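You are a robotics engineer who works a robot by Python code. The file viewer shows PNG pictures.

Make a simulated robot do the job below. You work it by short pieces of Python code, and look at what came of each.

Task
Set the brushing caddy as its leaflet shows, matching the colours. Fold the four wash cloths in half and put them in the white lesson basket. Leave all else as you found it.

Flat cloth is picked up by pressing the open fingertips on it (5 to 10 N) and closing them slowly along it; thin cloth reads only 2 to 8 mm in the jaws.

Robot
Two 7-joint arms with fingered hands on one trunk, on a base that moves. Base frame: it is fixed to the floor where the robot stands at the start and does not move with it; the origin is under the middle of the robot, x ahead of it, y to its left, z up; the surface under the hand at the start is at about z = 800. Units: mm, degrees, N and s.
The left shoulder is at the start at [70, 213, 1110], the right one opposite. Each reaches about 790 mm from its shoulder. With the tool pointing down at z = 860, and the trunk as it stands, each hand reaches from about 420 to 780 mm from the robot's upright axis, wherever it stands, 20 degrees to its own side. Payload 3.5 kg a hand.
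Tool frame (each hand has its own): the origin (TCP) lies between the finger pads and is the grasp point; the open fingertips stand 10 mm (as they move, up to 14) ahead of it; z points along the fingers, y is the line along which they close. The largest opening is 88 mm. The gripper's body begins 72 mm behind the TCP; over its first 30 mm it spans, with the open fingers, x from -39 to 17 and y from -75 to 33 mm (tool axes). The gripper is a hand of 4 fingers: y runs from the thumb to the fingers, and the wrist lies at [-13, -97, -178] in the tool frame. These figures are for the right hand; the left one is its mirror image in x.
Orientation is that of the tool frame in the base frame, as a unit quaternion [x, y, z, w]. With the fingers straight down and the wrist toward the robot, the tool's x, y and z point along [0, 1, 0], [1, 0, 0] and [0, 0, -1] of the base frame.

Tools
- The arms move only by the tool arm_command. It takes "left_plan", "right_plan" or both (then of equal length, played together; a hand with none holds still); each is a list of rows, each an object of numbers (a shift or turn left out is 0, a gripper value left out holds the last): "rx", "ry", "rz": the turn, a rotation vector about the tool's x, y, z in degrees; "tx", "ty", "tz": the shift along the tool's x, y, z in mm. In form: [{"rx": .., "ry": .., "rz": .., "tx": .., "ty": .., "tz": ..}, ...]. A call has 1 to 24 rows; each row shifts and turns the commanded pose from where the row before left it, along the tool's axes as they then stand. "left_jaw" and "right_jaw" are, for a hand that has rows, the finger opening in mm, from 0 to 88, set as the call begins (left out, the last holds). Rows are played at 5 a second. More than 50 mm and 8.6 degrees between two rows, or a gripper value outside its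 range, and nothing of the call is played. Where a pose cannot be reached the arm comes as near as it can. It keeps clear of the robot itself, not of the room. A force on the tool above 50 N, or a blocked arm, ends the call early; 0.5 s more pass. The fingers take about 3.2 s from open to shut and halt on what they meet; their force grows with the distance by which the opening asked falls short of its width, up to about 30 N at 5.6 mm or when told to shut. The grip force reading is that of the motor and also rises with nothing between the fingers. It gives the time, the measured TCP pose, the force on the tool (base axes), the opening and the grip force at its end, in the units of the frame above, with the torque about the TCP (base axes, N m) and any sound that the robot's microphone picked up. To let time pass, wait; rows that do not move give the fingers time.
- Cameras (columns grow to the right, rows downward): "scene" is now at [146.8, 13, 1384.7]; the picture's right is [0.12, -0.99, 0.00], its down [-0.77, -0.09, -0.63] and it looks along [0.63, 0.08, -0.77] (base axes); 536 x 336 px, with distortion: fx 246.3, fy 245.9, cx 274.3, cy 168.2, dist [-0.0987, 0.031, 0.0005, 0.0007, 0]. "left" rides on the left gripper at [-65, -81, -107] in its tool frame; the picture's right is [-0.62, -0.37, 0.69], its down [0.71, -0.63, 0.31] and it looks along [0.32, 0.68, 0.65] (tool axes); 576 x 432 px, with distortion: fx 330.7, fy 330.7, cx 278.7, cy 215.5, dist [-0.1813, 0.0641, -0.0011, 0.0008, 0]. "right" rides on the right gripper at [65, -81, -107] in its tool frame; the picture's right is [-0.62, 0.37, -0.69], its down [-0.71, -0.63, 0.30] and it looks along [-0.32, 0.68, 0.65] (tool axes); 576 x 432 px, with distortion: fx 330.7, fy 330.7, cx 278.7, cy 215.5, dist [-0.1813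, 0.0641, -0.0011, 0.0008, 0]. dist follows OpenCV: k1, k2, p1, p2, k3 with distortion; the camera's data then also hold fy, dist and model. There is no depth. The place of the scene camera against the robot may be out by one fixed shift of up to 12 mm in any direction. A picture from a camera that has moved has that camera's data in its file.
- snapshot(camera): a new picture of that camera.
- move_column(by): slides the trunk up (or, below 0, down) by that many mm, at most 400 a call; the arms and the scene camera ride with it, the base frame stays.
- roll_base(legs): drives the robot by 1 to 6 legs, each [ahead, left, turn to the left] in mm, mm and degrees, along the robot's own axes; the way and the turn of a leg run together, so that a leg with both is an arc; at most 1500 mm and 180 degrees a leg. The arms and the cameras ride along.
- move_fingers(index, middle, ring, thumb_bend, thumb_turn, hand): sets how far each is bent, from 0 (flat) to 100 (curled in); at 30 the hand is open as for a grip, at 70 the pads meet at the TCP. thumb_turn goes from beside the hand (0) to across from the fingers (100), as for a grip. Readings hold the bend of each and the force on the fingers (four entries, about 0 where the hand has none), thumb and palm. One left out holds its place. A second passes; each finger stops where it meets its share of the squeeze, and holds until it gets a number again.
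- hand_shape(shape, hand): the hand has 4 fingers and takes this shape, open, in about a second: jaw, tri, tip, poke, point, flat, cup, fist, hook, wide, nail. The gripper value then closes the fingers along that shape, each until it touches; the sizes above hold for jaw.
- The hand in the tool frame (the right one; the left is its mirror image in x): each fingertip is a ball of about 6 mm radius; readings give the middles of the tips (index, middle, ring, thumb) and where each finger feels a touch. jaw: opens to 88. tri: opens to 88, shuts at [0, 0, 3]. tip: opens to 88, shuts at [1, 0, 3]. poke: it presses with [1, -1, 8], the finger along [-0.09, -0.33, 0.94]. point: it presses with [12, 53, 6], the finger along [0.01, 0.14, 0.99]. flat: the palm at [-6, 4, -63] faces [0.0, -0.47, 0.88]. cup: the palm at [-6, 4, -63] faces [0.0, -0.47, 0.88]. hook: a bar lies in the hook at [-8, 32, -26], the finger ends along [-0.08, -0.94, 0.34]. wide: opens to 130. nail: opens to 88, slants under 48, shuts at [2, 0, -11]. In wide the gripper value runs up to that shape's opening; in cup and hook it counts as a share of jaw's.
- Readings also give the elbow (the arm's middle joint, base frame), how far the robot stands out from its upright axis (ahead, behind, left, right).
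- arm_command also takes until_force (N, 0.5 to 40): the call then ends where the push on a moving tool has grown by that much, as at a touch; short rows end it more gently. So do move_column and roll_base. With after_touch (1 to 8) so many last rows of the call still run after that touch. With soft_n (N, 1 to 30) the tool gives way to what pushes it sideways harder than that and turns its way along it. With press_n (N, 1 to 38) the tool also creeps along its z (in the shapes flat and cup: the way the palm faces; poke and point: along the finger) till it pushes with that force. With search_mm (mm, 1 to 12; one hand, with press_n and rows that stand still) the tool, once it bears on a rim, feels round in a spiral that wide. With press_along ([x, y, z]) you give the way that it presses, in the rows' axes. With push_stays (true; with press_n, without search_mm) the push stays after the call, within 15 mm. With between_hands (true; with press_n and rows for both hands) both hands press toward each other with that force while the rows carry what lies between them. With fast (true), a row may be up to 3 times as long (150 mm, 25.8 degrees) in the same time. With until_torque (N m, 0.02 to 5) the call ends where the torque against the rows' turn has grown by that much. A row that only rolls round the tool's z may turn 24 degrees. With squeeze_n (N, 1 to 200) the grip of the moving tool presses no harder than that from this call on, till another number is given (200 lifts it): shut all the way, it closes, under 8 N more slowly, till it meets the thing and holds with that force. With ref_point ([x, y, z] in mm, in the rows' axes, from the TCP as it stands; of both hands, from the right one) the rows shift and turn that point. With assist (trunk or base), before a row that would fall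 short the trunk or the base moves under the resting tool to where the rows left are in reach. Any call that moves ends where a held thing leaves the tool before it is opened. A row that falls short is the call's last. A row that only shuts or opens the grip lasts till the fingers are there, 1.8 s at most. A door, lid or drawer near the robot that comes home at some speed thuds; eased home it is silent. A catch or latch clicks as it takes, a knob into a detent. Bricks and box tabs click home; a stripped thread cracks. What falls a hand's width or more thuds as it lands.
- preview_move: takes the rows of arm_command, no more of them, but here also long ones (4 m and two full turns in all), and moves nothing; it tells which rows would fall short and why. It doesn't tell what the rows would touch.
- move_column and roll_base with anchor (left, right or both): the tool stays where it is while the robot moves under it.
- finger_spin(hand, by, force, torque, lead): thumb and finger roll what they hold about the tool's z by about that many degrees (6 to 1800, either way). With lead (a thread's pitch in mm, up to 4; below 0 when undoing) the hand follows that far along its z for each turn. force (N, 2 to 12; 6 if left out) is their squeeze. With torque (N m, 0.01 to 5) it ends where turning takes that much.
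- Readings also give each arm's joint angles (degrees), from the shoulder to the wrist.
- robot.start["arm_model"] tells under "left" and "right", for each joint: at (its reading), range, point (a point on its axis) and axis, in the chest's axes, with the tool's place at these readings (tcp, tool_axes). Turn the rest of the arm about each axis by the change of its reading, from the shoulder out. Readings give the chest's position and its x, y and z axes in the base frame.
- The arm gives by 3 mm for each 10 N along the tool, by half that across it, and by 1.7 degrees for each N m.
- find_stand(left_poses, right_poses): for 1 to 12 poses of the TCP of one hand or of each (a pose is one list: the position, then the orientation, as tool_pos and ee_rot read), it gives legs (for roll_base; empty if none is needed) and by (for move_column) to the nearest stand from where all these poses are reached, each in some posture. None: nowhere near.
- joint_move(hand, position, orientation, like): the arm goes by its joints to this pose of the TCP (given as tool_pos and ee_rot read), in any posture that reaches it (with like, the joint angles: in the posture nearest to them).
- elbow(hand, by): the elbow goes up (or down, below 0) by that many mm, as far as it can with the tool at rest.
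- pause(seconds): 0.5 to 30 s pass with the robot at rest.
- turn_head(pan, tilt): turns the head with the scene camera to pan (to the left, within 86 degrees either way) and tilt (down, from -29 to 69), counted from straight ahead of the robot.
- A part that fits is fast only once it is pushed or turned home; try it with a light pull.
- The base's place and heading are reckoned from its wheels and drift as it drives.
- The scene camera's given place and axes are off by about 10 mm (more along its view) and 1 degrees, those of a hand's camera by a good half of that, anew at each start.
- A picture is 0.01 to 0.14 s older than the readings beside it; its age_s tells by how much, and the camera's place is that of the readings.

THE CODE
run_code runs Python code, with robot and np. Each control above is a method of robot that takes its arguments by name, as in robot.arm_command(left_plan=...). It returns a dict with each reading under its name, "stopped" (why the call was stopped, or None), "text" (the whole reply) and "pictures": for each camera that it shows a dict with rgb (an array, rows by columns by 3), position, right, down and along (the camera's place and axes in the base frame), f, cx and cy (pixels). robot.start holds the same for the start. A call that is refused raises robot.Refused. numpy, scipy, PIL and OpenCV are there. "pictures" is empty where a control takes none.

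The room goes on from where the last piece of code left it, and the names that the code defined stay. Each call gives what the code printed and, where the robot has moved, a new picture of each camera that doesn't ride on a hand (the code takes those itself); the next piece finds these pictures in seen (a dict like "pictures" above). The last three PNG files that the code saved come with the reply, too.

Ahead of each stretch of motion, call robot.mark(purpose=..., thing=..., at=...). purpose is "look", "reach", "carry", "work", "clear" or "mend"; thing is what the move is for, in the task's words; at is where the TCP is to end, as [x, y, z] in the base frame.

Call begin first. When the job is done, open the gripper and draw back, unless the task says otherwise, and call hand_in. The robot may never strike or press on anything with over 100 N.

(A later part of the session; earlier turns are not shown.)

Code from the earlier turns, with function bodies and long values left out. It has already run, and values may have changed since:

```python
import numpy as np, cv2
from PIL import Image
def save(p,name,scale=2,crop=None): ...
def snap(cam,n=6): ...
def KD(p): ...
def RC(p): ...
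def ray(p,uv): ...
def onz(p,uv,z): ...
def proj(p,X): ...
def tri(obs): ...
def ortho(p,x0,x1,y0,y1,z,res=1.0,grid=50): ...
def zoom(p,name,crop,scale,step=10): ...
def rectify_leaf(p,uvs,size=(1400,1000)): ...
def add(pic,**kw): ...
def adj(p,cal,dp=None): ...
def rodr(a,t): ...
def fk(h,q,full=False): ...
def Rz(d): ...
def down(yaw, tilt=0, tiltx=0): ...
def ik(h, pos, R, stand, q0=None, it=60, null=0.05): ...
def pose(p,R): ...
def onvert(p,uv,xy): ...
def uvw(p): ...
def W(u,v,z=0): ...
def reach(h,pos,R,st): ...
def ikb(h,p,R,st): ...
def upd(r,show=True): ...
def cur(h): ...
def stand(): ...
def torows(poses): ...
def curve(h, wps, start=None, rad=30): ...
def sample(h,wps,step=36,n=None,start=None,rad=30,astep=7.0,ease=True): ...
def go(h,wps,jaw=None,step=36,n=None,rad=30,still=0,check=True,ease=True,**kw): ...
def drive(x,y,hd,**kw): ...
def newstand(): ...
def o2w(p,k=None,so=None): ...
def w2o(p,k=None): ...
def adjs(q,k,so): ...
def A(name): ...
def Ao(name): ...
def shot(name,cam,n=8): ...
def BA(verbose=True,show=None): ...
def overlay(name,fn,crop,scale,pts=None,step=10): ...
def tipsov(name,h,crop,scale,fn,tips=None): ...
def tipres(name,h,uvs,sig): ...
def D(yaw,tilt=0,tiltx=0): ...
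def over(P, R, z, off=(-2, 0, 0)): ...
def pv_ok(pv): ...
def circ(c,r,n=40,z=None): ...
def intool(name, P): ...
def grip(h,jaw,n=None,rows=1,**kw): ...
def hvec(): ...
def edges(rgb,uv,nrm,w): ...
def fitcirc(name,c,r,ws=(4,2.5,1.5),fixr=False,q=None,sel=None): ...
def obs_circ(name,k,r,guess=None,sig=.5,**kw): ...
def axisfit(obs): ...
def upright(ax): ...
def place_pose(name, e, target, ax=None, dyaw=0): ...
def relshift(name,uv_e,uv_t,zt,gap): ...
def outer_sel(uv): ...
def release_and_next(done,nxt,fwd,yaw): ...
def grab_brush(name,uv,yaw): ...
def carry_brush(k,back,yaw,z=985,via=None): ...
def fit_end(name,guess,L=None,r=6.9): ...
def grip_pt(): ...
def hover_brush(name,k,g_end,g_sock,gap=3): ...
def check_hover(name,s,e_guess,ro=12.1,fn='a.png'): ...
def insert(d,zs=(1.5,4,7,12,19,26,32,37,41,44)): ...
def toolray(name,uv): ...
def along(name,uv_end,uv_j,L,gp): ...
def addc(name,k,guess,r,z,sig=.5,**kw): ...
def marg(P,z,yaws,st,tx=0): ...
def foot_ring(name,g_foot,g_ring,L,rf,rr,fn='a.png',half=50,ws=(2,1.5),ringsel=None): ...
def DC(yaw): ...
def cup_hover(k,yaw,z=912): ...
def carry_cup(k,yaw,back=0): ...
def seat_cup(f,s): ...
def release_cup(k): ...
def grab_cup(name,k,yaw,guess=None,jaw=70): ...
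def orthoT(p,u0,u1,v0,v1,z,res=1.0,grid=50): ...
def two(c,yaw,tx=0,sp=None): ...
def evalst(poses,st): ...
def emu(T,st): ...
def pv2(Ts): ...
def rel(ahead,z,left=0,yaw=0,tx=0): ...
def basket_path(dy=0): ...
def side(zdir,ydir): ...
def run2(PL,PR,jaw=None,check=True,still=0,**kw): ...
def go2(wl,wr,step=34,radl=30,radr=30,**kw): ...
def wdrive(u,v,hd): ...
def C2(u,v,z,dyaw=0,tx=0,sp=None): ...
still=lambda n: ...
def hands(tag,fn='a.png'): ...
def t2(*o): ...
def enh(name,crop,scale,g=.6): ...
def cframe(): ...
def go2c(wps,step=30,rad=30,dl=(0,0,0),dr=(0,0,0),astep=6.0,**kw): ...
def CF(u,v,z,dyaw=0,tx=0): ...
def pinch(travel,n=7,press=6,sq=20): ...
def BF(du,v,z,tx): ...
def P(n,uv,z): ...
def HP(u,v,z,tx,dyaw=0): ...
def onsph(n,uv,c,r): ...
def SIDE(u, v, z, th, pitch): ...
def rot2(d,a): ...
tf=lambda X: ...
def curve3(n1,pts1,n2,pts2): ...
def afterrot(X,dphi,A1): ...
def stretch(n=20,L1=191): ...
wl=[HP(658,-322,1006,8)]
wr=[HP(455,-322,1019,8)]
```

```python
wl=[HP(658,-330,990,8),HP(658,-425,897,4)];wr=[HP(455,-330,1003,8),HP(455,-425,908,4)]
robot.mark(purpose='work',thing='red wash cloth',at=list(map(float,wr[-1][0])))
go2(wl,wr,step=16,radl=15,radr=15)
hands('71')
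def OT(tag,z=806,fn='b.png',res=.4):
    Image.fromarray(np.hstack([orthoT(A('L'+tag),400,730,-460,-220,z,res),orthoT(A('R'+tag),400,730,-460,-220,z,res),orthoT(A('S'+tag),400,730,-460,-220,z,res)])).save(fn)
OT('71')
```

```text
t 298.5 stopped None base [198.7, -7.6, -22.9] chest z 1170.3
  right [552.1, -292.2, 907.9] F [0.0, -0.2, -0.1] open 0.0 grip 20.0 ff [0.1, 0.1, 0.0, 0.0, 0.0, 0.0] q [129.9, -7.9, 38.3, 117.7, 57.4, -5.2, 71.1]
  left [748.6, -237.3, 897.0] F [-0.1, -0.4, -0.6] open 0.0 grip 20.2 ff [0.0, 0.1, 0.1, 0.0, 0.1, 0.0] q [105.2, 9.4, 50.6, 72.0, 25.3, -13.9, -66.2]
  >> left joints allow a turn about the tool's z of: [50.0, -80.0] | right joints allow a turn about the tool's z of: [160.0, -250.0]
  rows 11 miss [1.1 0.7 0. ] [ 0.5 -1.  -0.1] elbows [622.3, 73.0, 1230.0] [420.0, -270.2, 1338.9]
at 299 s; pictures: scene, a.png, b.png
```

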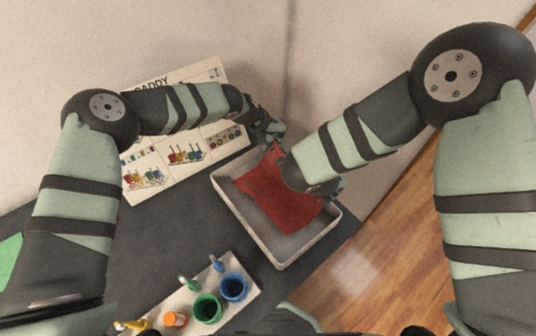

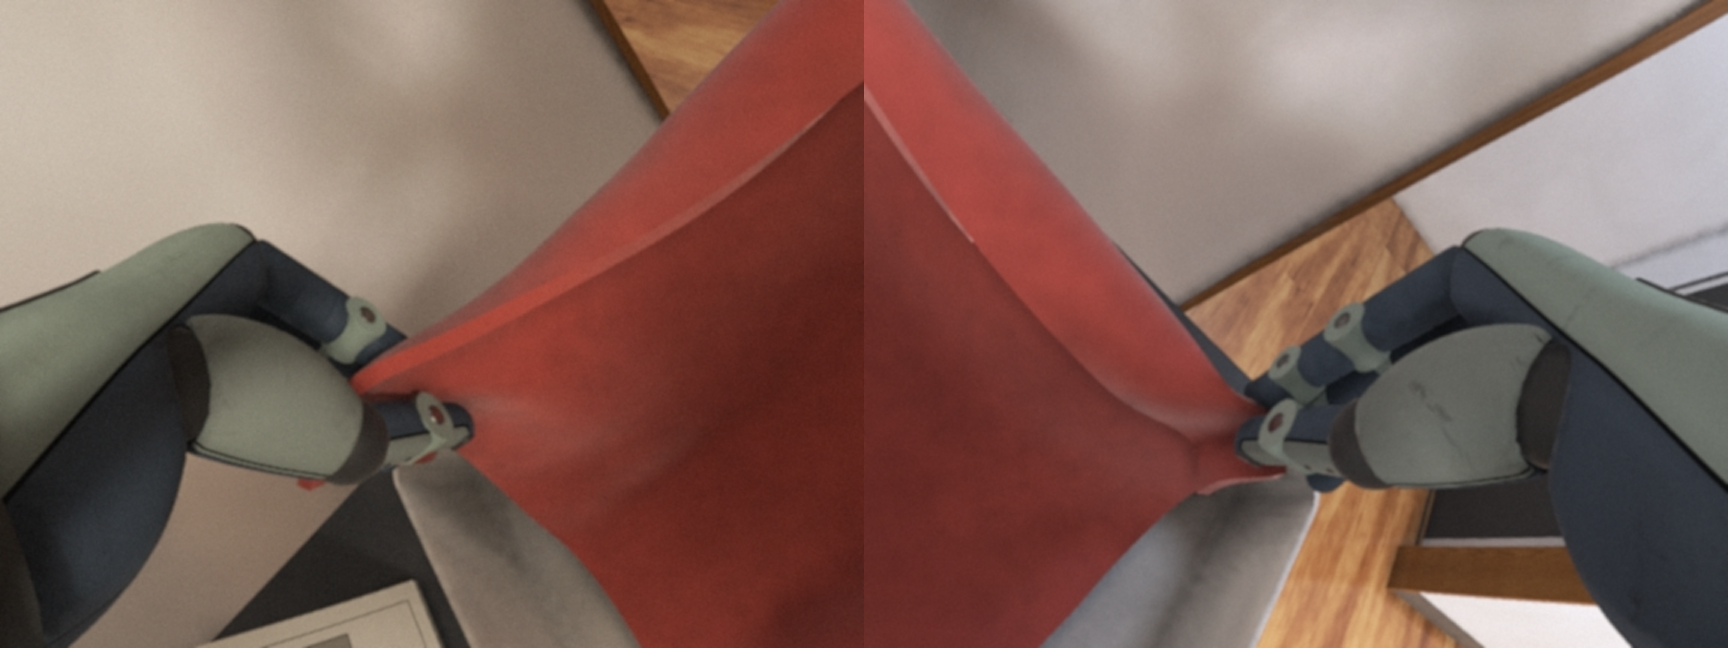

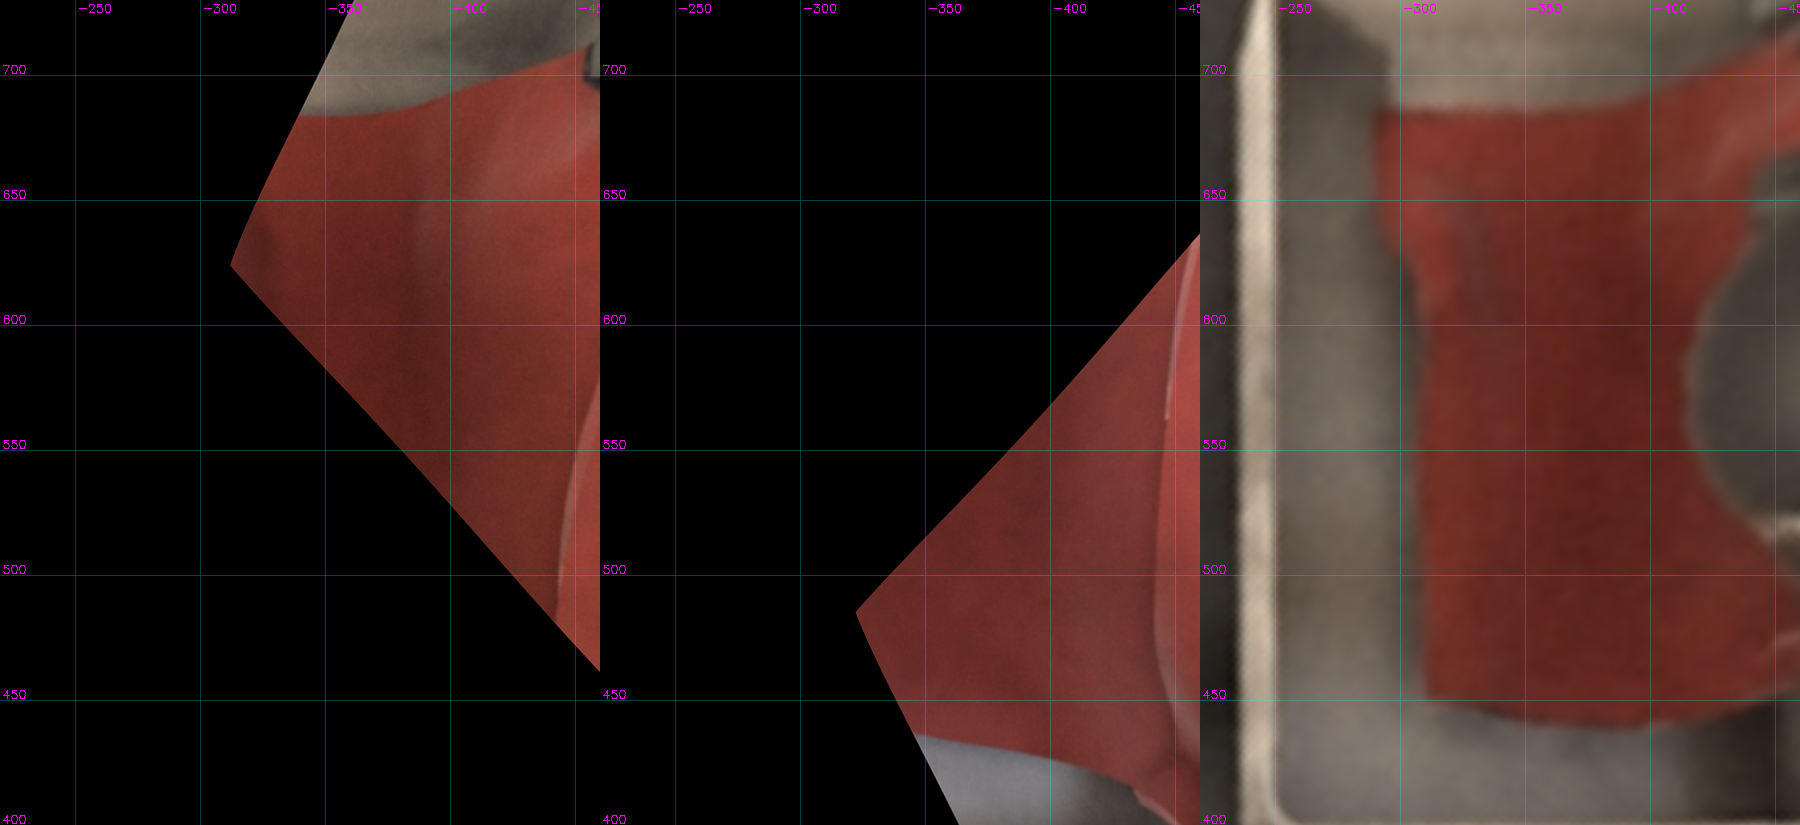

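```python
wl=[HP(661,-392,880,3),HP(665,-358,836,2)];wr=[HP(459,-392,886,3),HP(464,-358,838,2)]
robot.mark(purpose='work',thing='red wash cloth',at=list(map(float,wr[-1][0])))
go2(wl,wr,step=14,radl=40,radr=40)
hands('72');OT('72')
```

```text
t 300.8 stopped None base [198.7, -7.6, -22.9] chest z 1170.6
  right [542.7, -222.4, 838.3] F [0.0, -0.5, 0.8] open 0.0 grip 20.0 ff [0.1, 0.0, 0.0, 0.0, 0.0, 0.0] q [113.0, -18.6, 44.8, 109.4, 69.4, -0.9, 81.4]
  left [736.4, -170.9, 835.8] F [0.0, -0.5, -0.4] open 0.0 grip 20.3 ff [0.0, 0.0, 0.1, 0.1, 0.1, 0.1] q [100.4, 21.2, 47.9, 84.5, 18.7, -4.1, -72.7]
  >> left joints allow a turn about the tool's z of: [70.0, -110.0] | right joints allow a turn about the tool's z of: [150.0, -240.0]
  rows 9 miss [-0.3  0.6 -0.2] [-0.   1.7  0.3] elbows [638.9, 132.0, 1203.0] [463.0, -226.9, 1258.0]
at 301 s; pictures: scene, a.png, b.png
```

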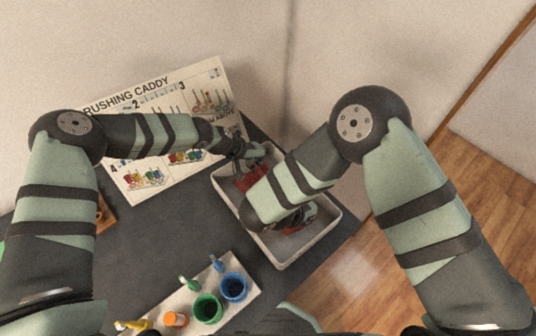

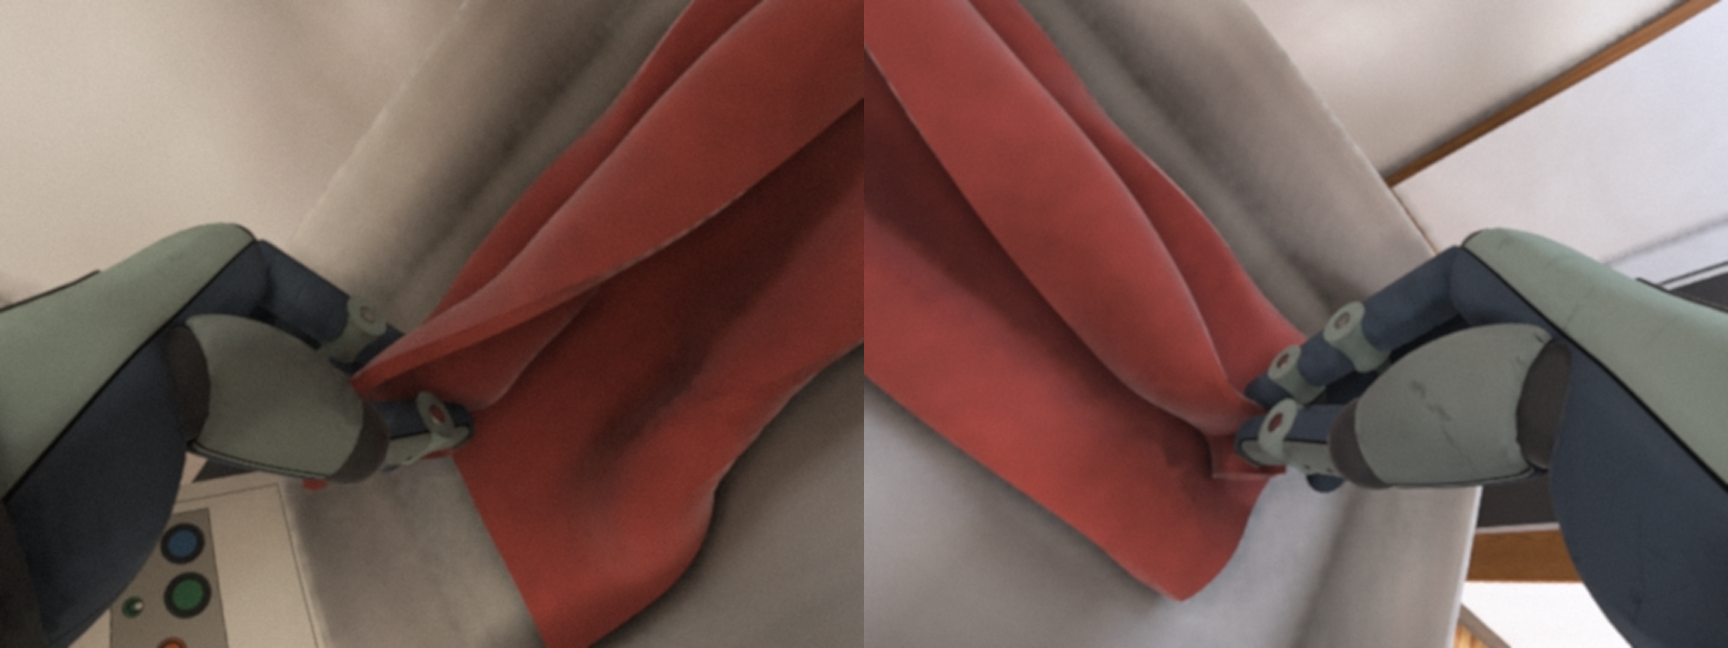

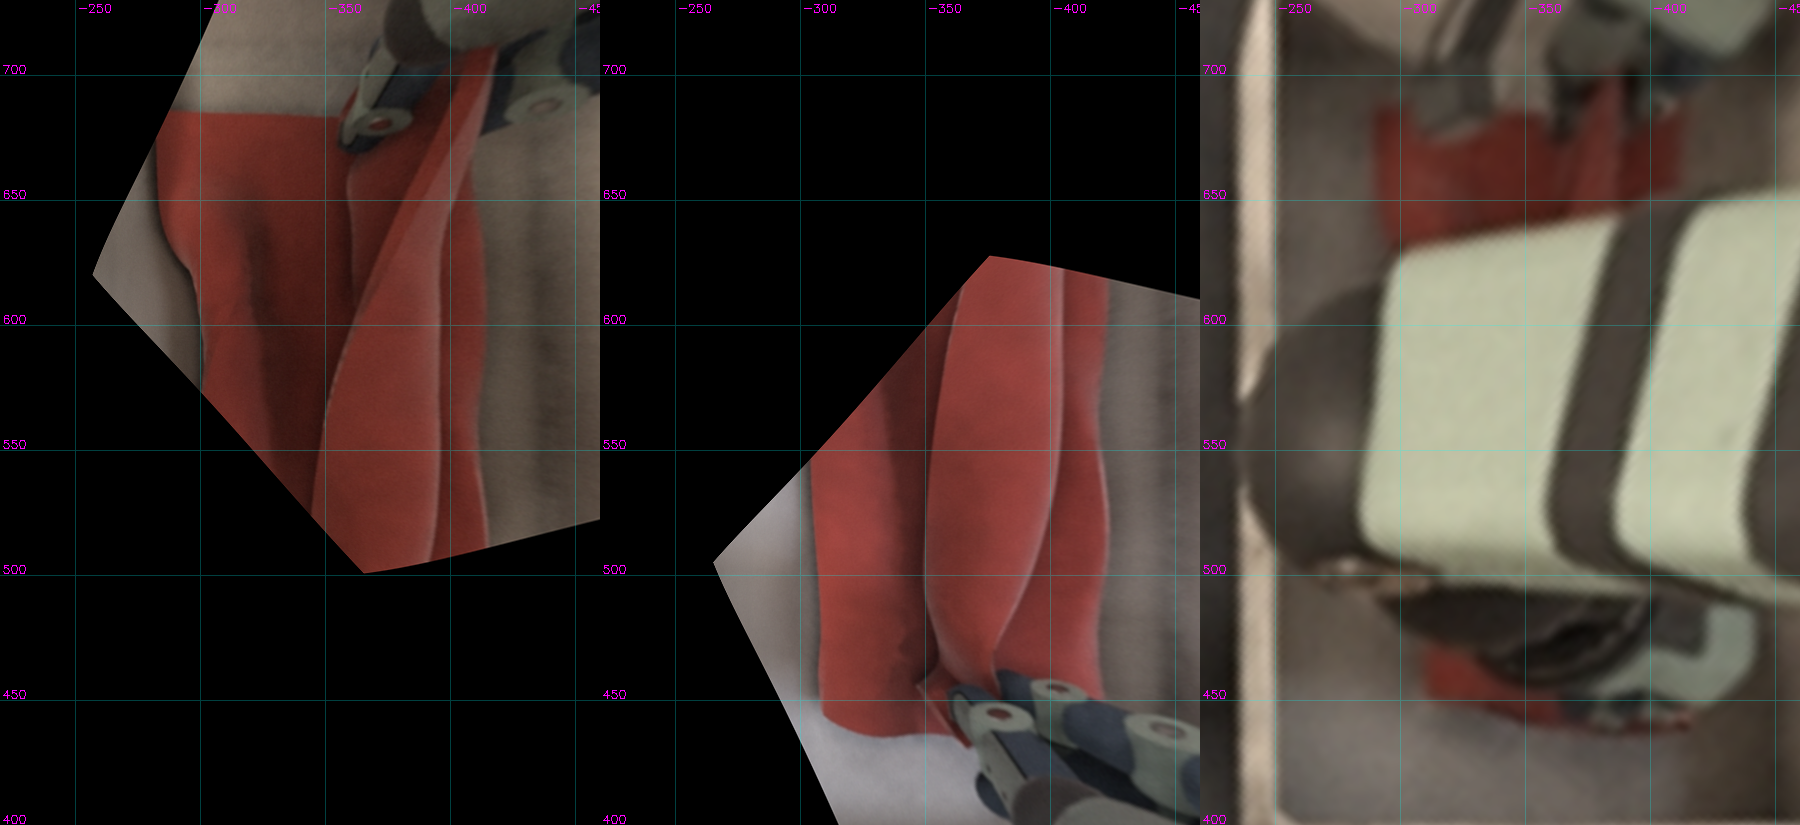

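```python
wl=[HP(665,-335,832,0)];wr=[HP(463,-354,839,1)]
robot.mark(purpose='work',thing='red wash cloth',at=list(map(float,wr[-1][0])))
go2(wl,wr,step=10)
hands('73');OT('73')
```

```text
t 302.2 stopped None base [198.7, -7.6, -22.9] chest z 1170.6
  right [540.8, -221.0, 838.7] F [0.2, -0.5, 0.2] open 0.0 grip 20.1 ff [0.0, 0.1, 0.0, 0.0, 0.0, 0.1] q [113.0, -19.5, 45.0, 109.6, 70.0, -1.1, 82.4]
  left [730.6, -149.5, 832.3] F [-0.3, -0.5, -0.5] open 0.0 grip 19.8 ff [0.0, 0.0, 0.1, 0.0, 0.1, 0.0] q [100.7, 26.6, 46.4, 90.8, 14.9, 0.1, -75.4]
  >> left joints allow a turn about the tool's z of: [90.0, -120.0] | right joints allow a turn about the tool's z of: [150.0, -60.0]
  rows 4 miss [-0.1 -0.2  0.3] [ 0.1 -0.5 -0.3] elbows [640.1, 160.0, 1202.1] [462.9, -223.0, 1257.9]
at 302 s; pictures: scene, a.png, b.png
```

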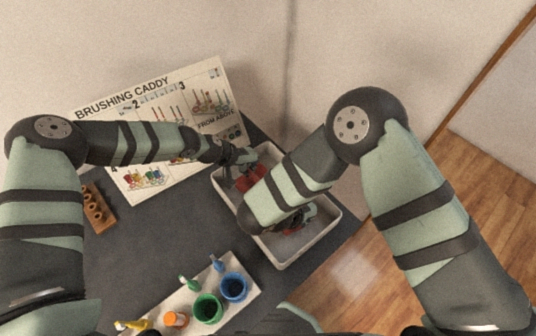

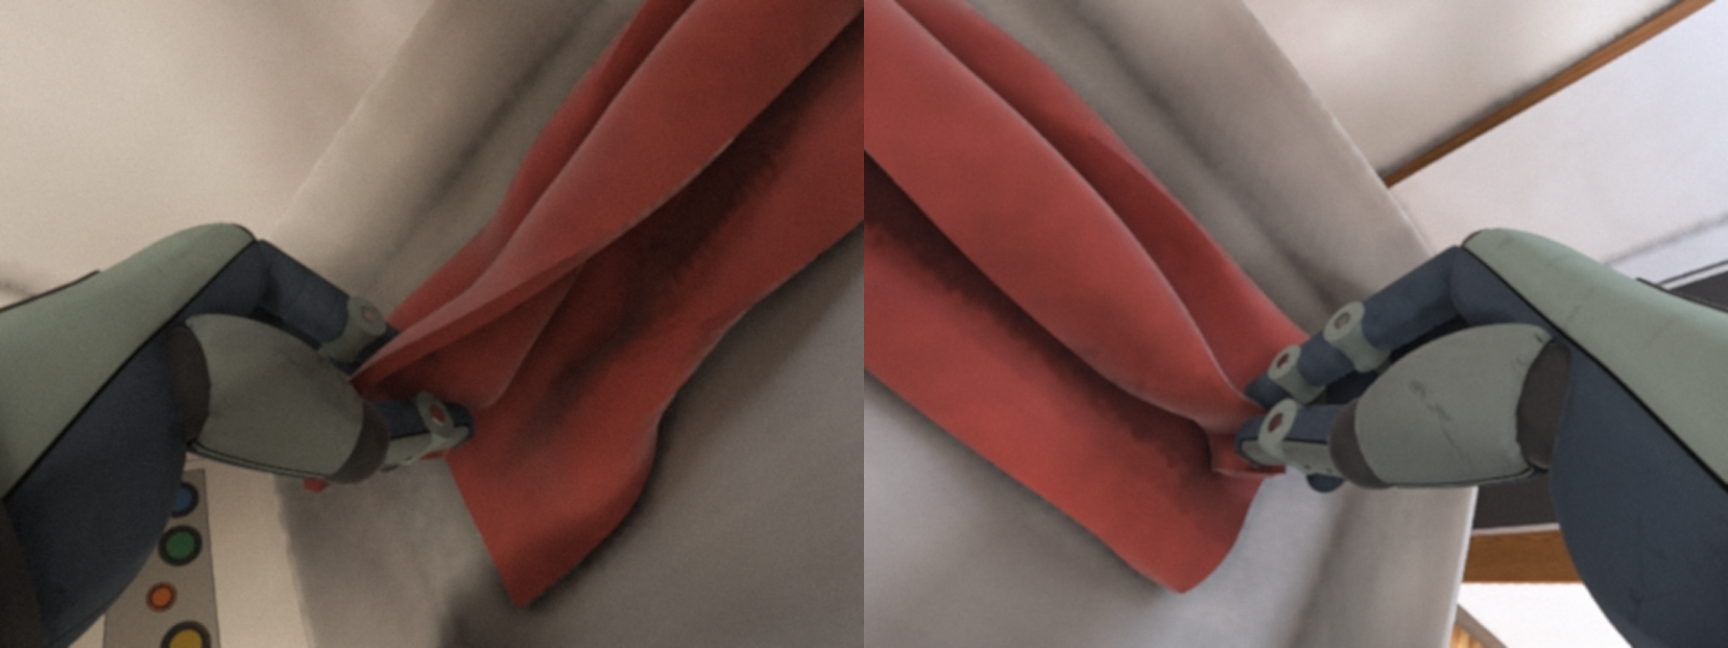

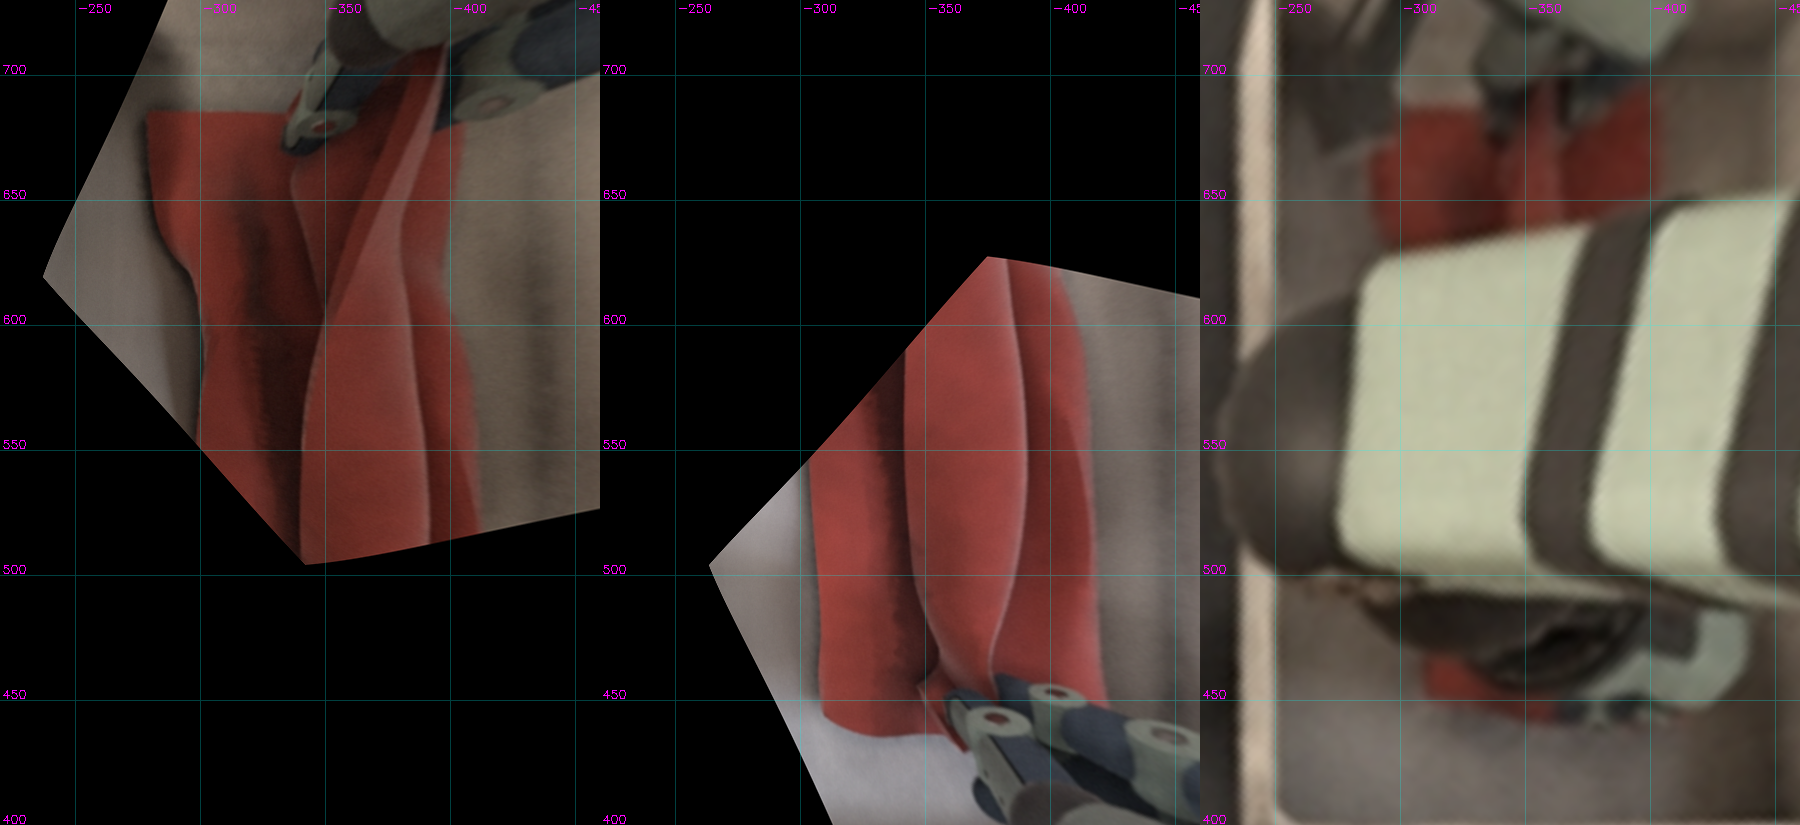

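```python
wl=[HP(665,-322,832,0),HP(664,-305,838,2),HP(660,-303,885,4)];wr=[HP(463,-352,846,1),HP(463,-345,862,2),HP(463,-335,890,4)]
robot.mark(purpose='clear',thing='red wash cloth',at=list(map(float,wr[-1][0])))
n=8
PL=sample('left',wl,12,n,rad=12);PR=sample('right',wr,12,n,rad=12)
r=upd(robot.arm_command(left_plan=still(3)+torows(PL),right_plan=still(3)+torows(PR),left_jaw=26,right_jaw=30))
hands('74');OT('74',810)
```

```text
t 306.4 stopped None base [198.7, -7.6, -22.9] chest z 1170.6
  right [535.0, -203.0, 889.5] F [0.0, -0.4, -0.1] open 29.6 grip 0.0 ff [0.0, 0.0, 0.1, 0.0, 0.1, 0.0] q [121.5, -15.3, 53.2, 115.4, 70.8, -7.3, 82.0]
  left [717.9, -120.1, 884.5] F [0.2, -0.3, -0.6] open 26.4 grip 0.0 ff [0.0, 0.0, 0.0, 0.1, 0.1, 0.0] q [111.6, 30.4, 45.4, 99.9, 22.2, -2.9, -71.0]
  >> left joints allow a turn about the tool's z of: [170.0, -130.0] | right joints allow a turn about the tool's z of: [140.0, -250.0]
at 306 s; pictures: scene, a.png, b.png
```

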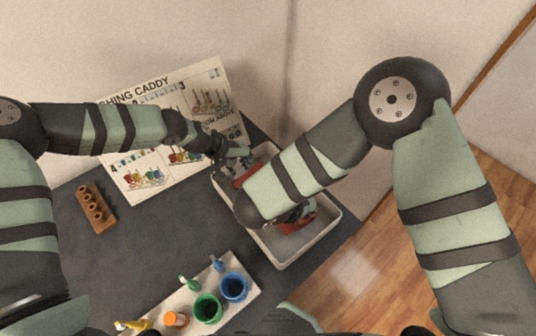

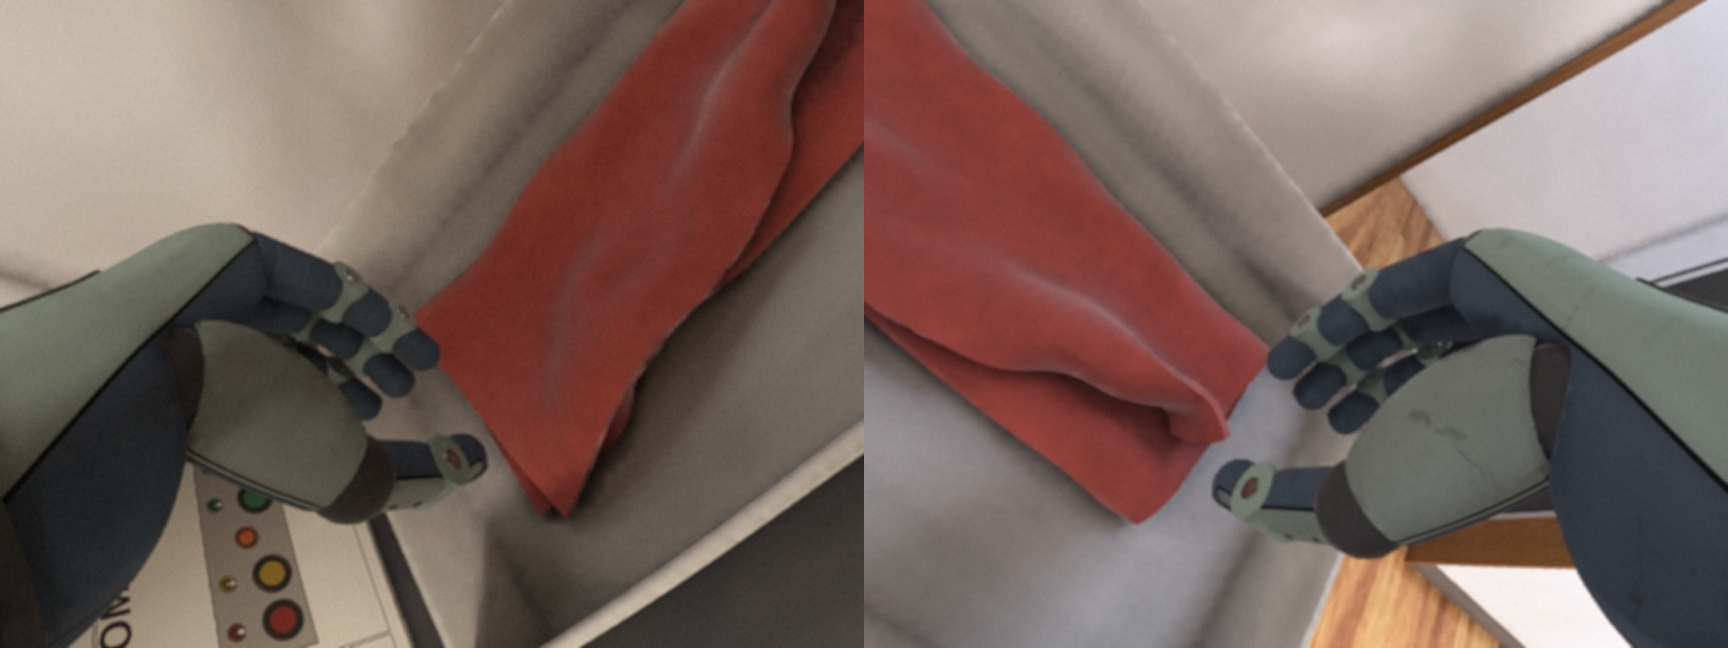

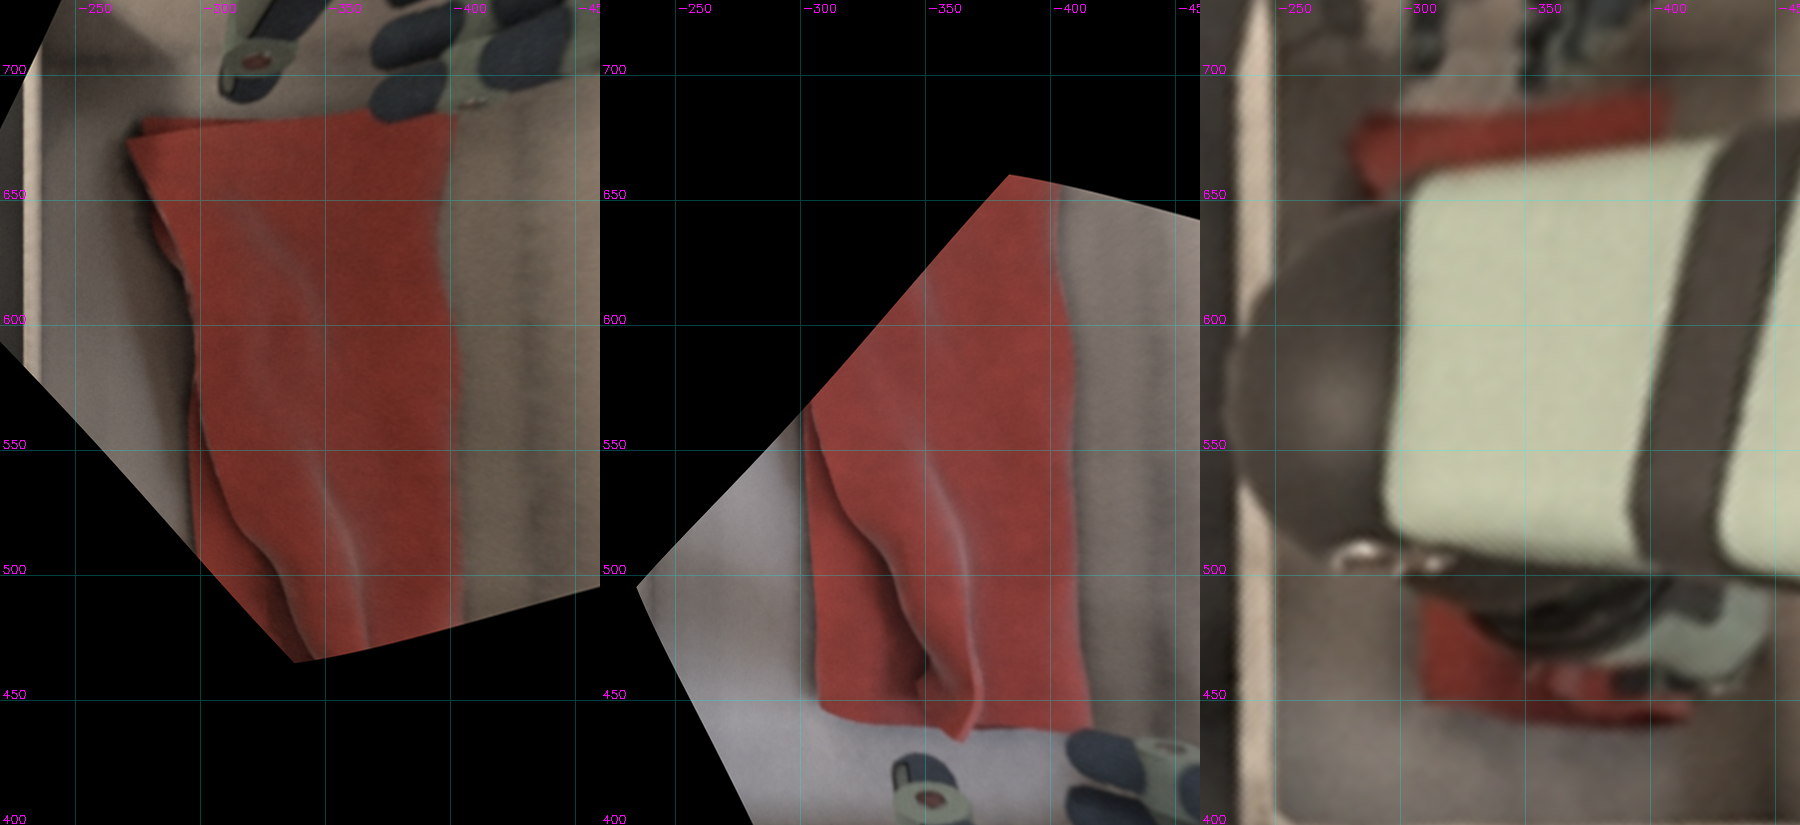

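```python
Image.fromarray(enh('R74',(100,170,330,370),5)).save('b.png')
wr=[HP(462,-353,858,2),HP(460,-355,826,0)]
robot.mark(purpose='mend',thing='red wash cloth',at=list(map(float,wr[-1][0])))
go('right',wr,step=14,rad=15)
shot('R75','right',4)
Image.fromarray(np.hstack([enh('R75',(60,120,400,420),3),cv2.resize(orthoT(A('R75'),400,600,-460,-260,815,.25),(900,900))])).save('a.png')
```

```text
t 308.3 stopped None base [198.7, -7.6, -22.9] chest z 1170.6
  right [537.9, -222.9, 826.3] F [0.2, -0.3, 0.0] open 29.6 grip 0.1 ff [0.0, 0.0, 0.0, 0.0, 0.0, 0.0] q [111.0, -21.5, 42.8, 108.5, 69.7, -0.4, 83.7]
  >> right joints allow a turn about the tool's z of: [150.0, -60.0]
  rows 7 miss [-0.2 -0.6  0.3] 0.32
at 308 s; pictures: scene, b.png, a.png
```

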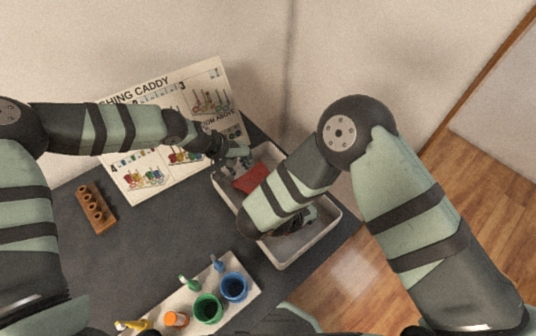

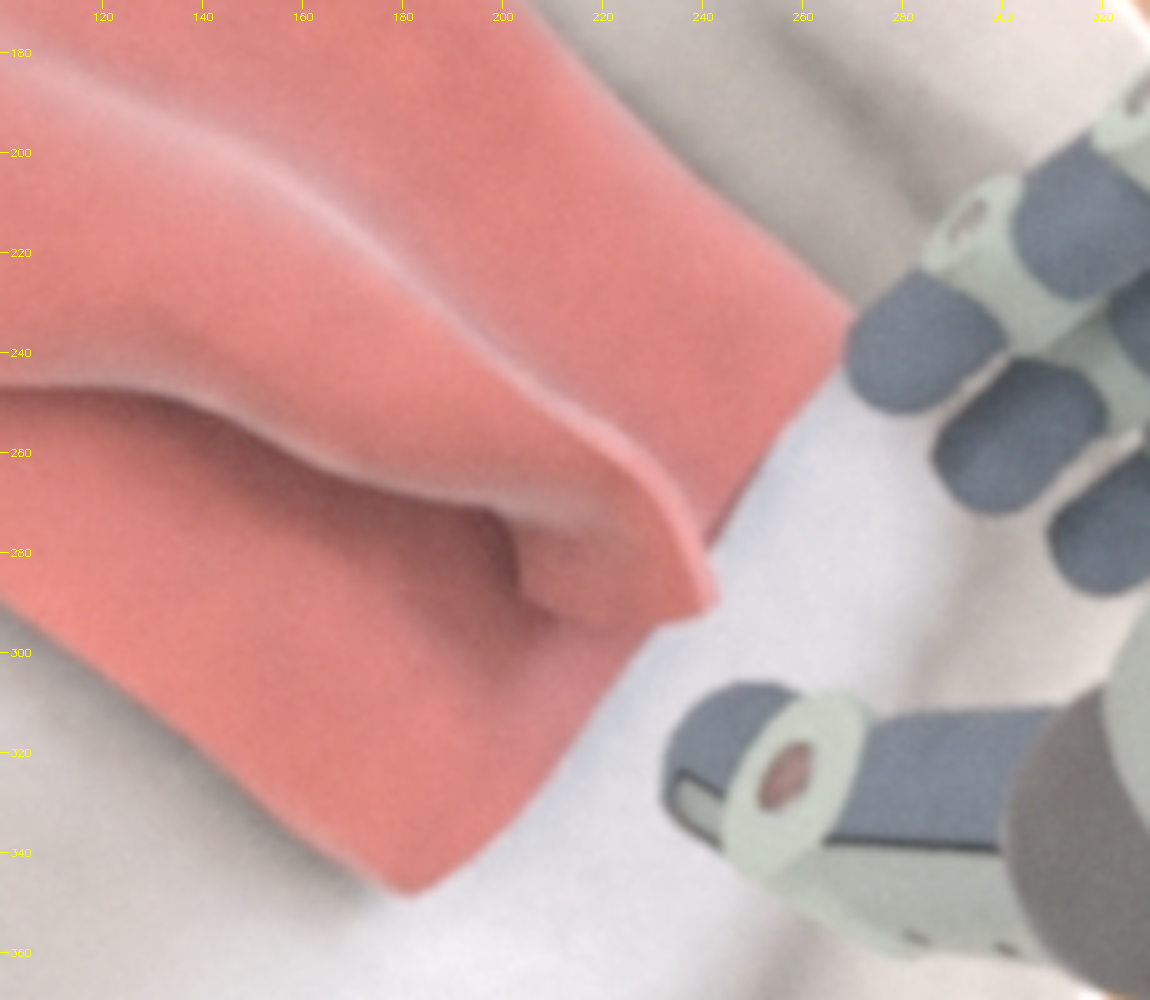

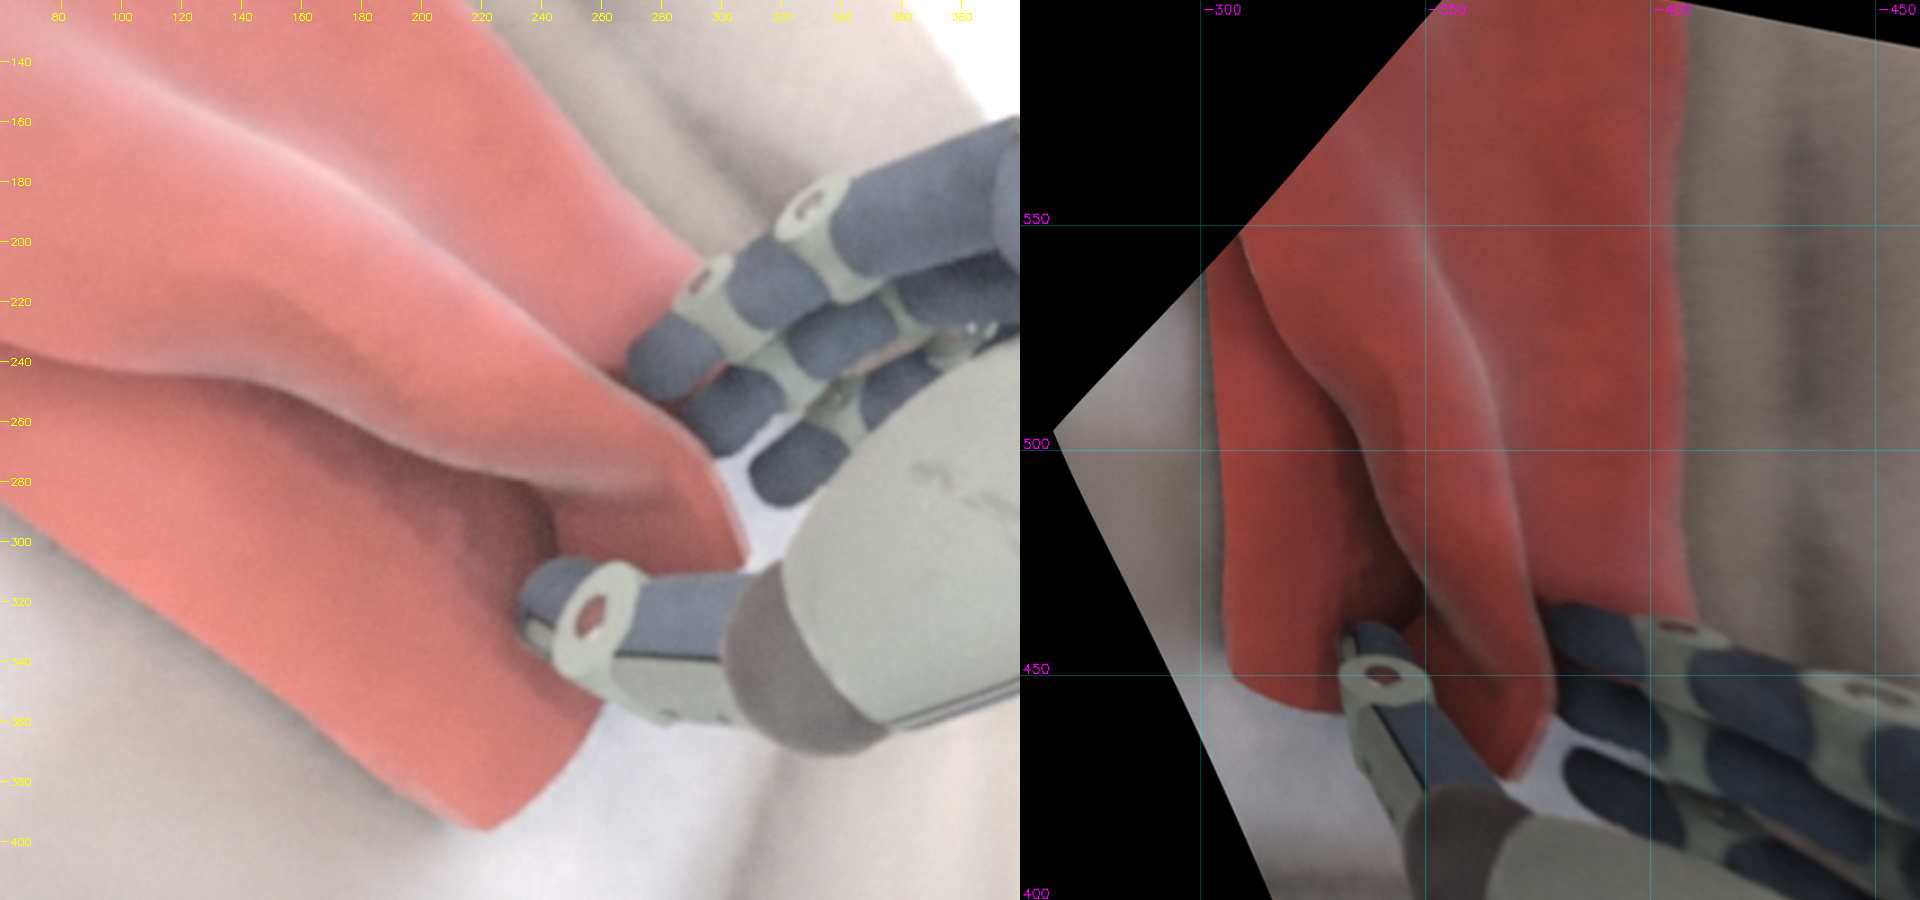

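```python
t2(('R74',(243,289)),('R75',(308,305)));t2(('R74',(199,271)),('R75',(235,283)));t2(('R74',(228,264)),('R75',(292,268)));t2(('R74',(181,348)),('R75',(222,396)));t2(('R74',(135,247)),('R75',(143,246)))
for z in(808,812,816):print(P('R74',(205,291),z))
```

```text
[ 448. -349.  839.] [0.1 0.1]
[ 465. -354.  807.] [0.2 0.2]
[ 467. -351.  846.] [0.1 0.1]
[ 450. -307.  815.] [0.1 0.1]
[ 505. -340.  798.] [0.8 0.8]
[ 455. -346.  808.]
[ 456. -344.  812.]
[ 458. -343.  816.]
at 308 s; pictures: none, as the robot has not moved
```

```python
robot.mark(purpose='mend',thing='red wash cloth',at=list(map(float,HP(462,-356,822,0)[0])))
ps=sample('right',[HP(462,-351,838,0)],6,3)
r=upd(robot.arm_command(right_plan=torows(ps)+still(4),right_jaw=0,squeeze_n=20),'right')
go('right',[HP(462,-344,850,12),HP(462,-336,846,22),HP(462,-345,832,14)],step=7,rad=8)
shot('R76','right',4)
Image.fromarray(np.hstack([enh('R76',(60,120,400,420),3),cv2.resize(orthoT(A('R76'),400,600,-460,-260,812,.25),(900,900))])).save('a.png')
```

```text
t 310.2 stopped None base [198.7, -7.6, -22.9] chest z 1170.6
  right [538.7, -217.6, 838.4] F [-0.4, -0.4, -0.3] open 0.0 grip 19.4 ff [0.0, 0.0, 0.0, 0.0, 0.0, 0.0] q [113.1, -21.0, 44.8, 109.7, 70.2, -1.7, 83.8]
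  >> right joints allow a turn about the tool's z of: [150.0, -70.0]
t 312.2 stopped None base [198.7, -7.6, -22.9] chest z 1170.6
  right [537.7, -212.8, 831.8] F [0.2, -0.5, 0.5] open 0.0 grip 20.4 ff [0.0, 0.0, 0.0, 0.0, 0.1, 0.1] q [113.3, -9.0, 45.6, 111.8, 60.4, -0.2, 74.9]
  >> right joints allow a turn about the tool's z of: [160.0, -260.0]
  rows 7 miss [ 0.3 -0.7 -0.2] 0.11
at 312 s; pictures: scene, a.png
```

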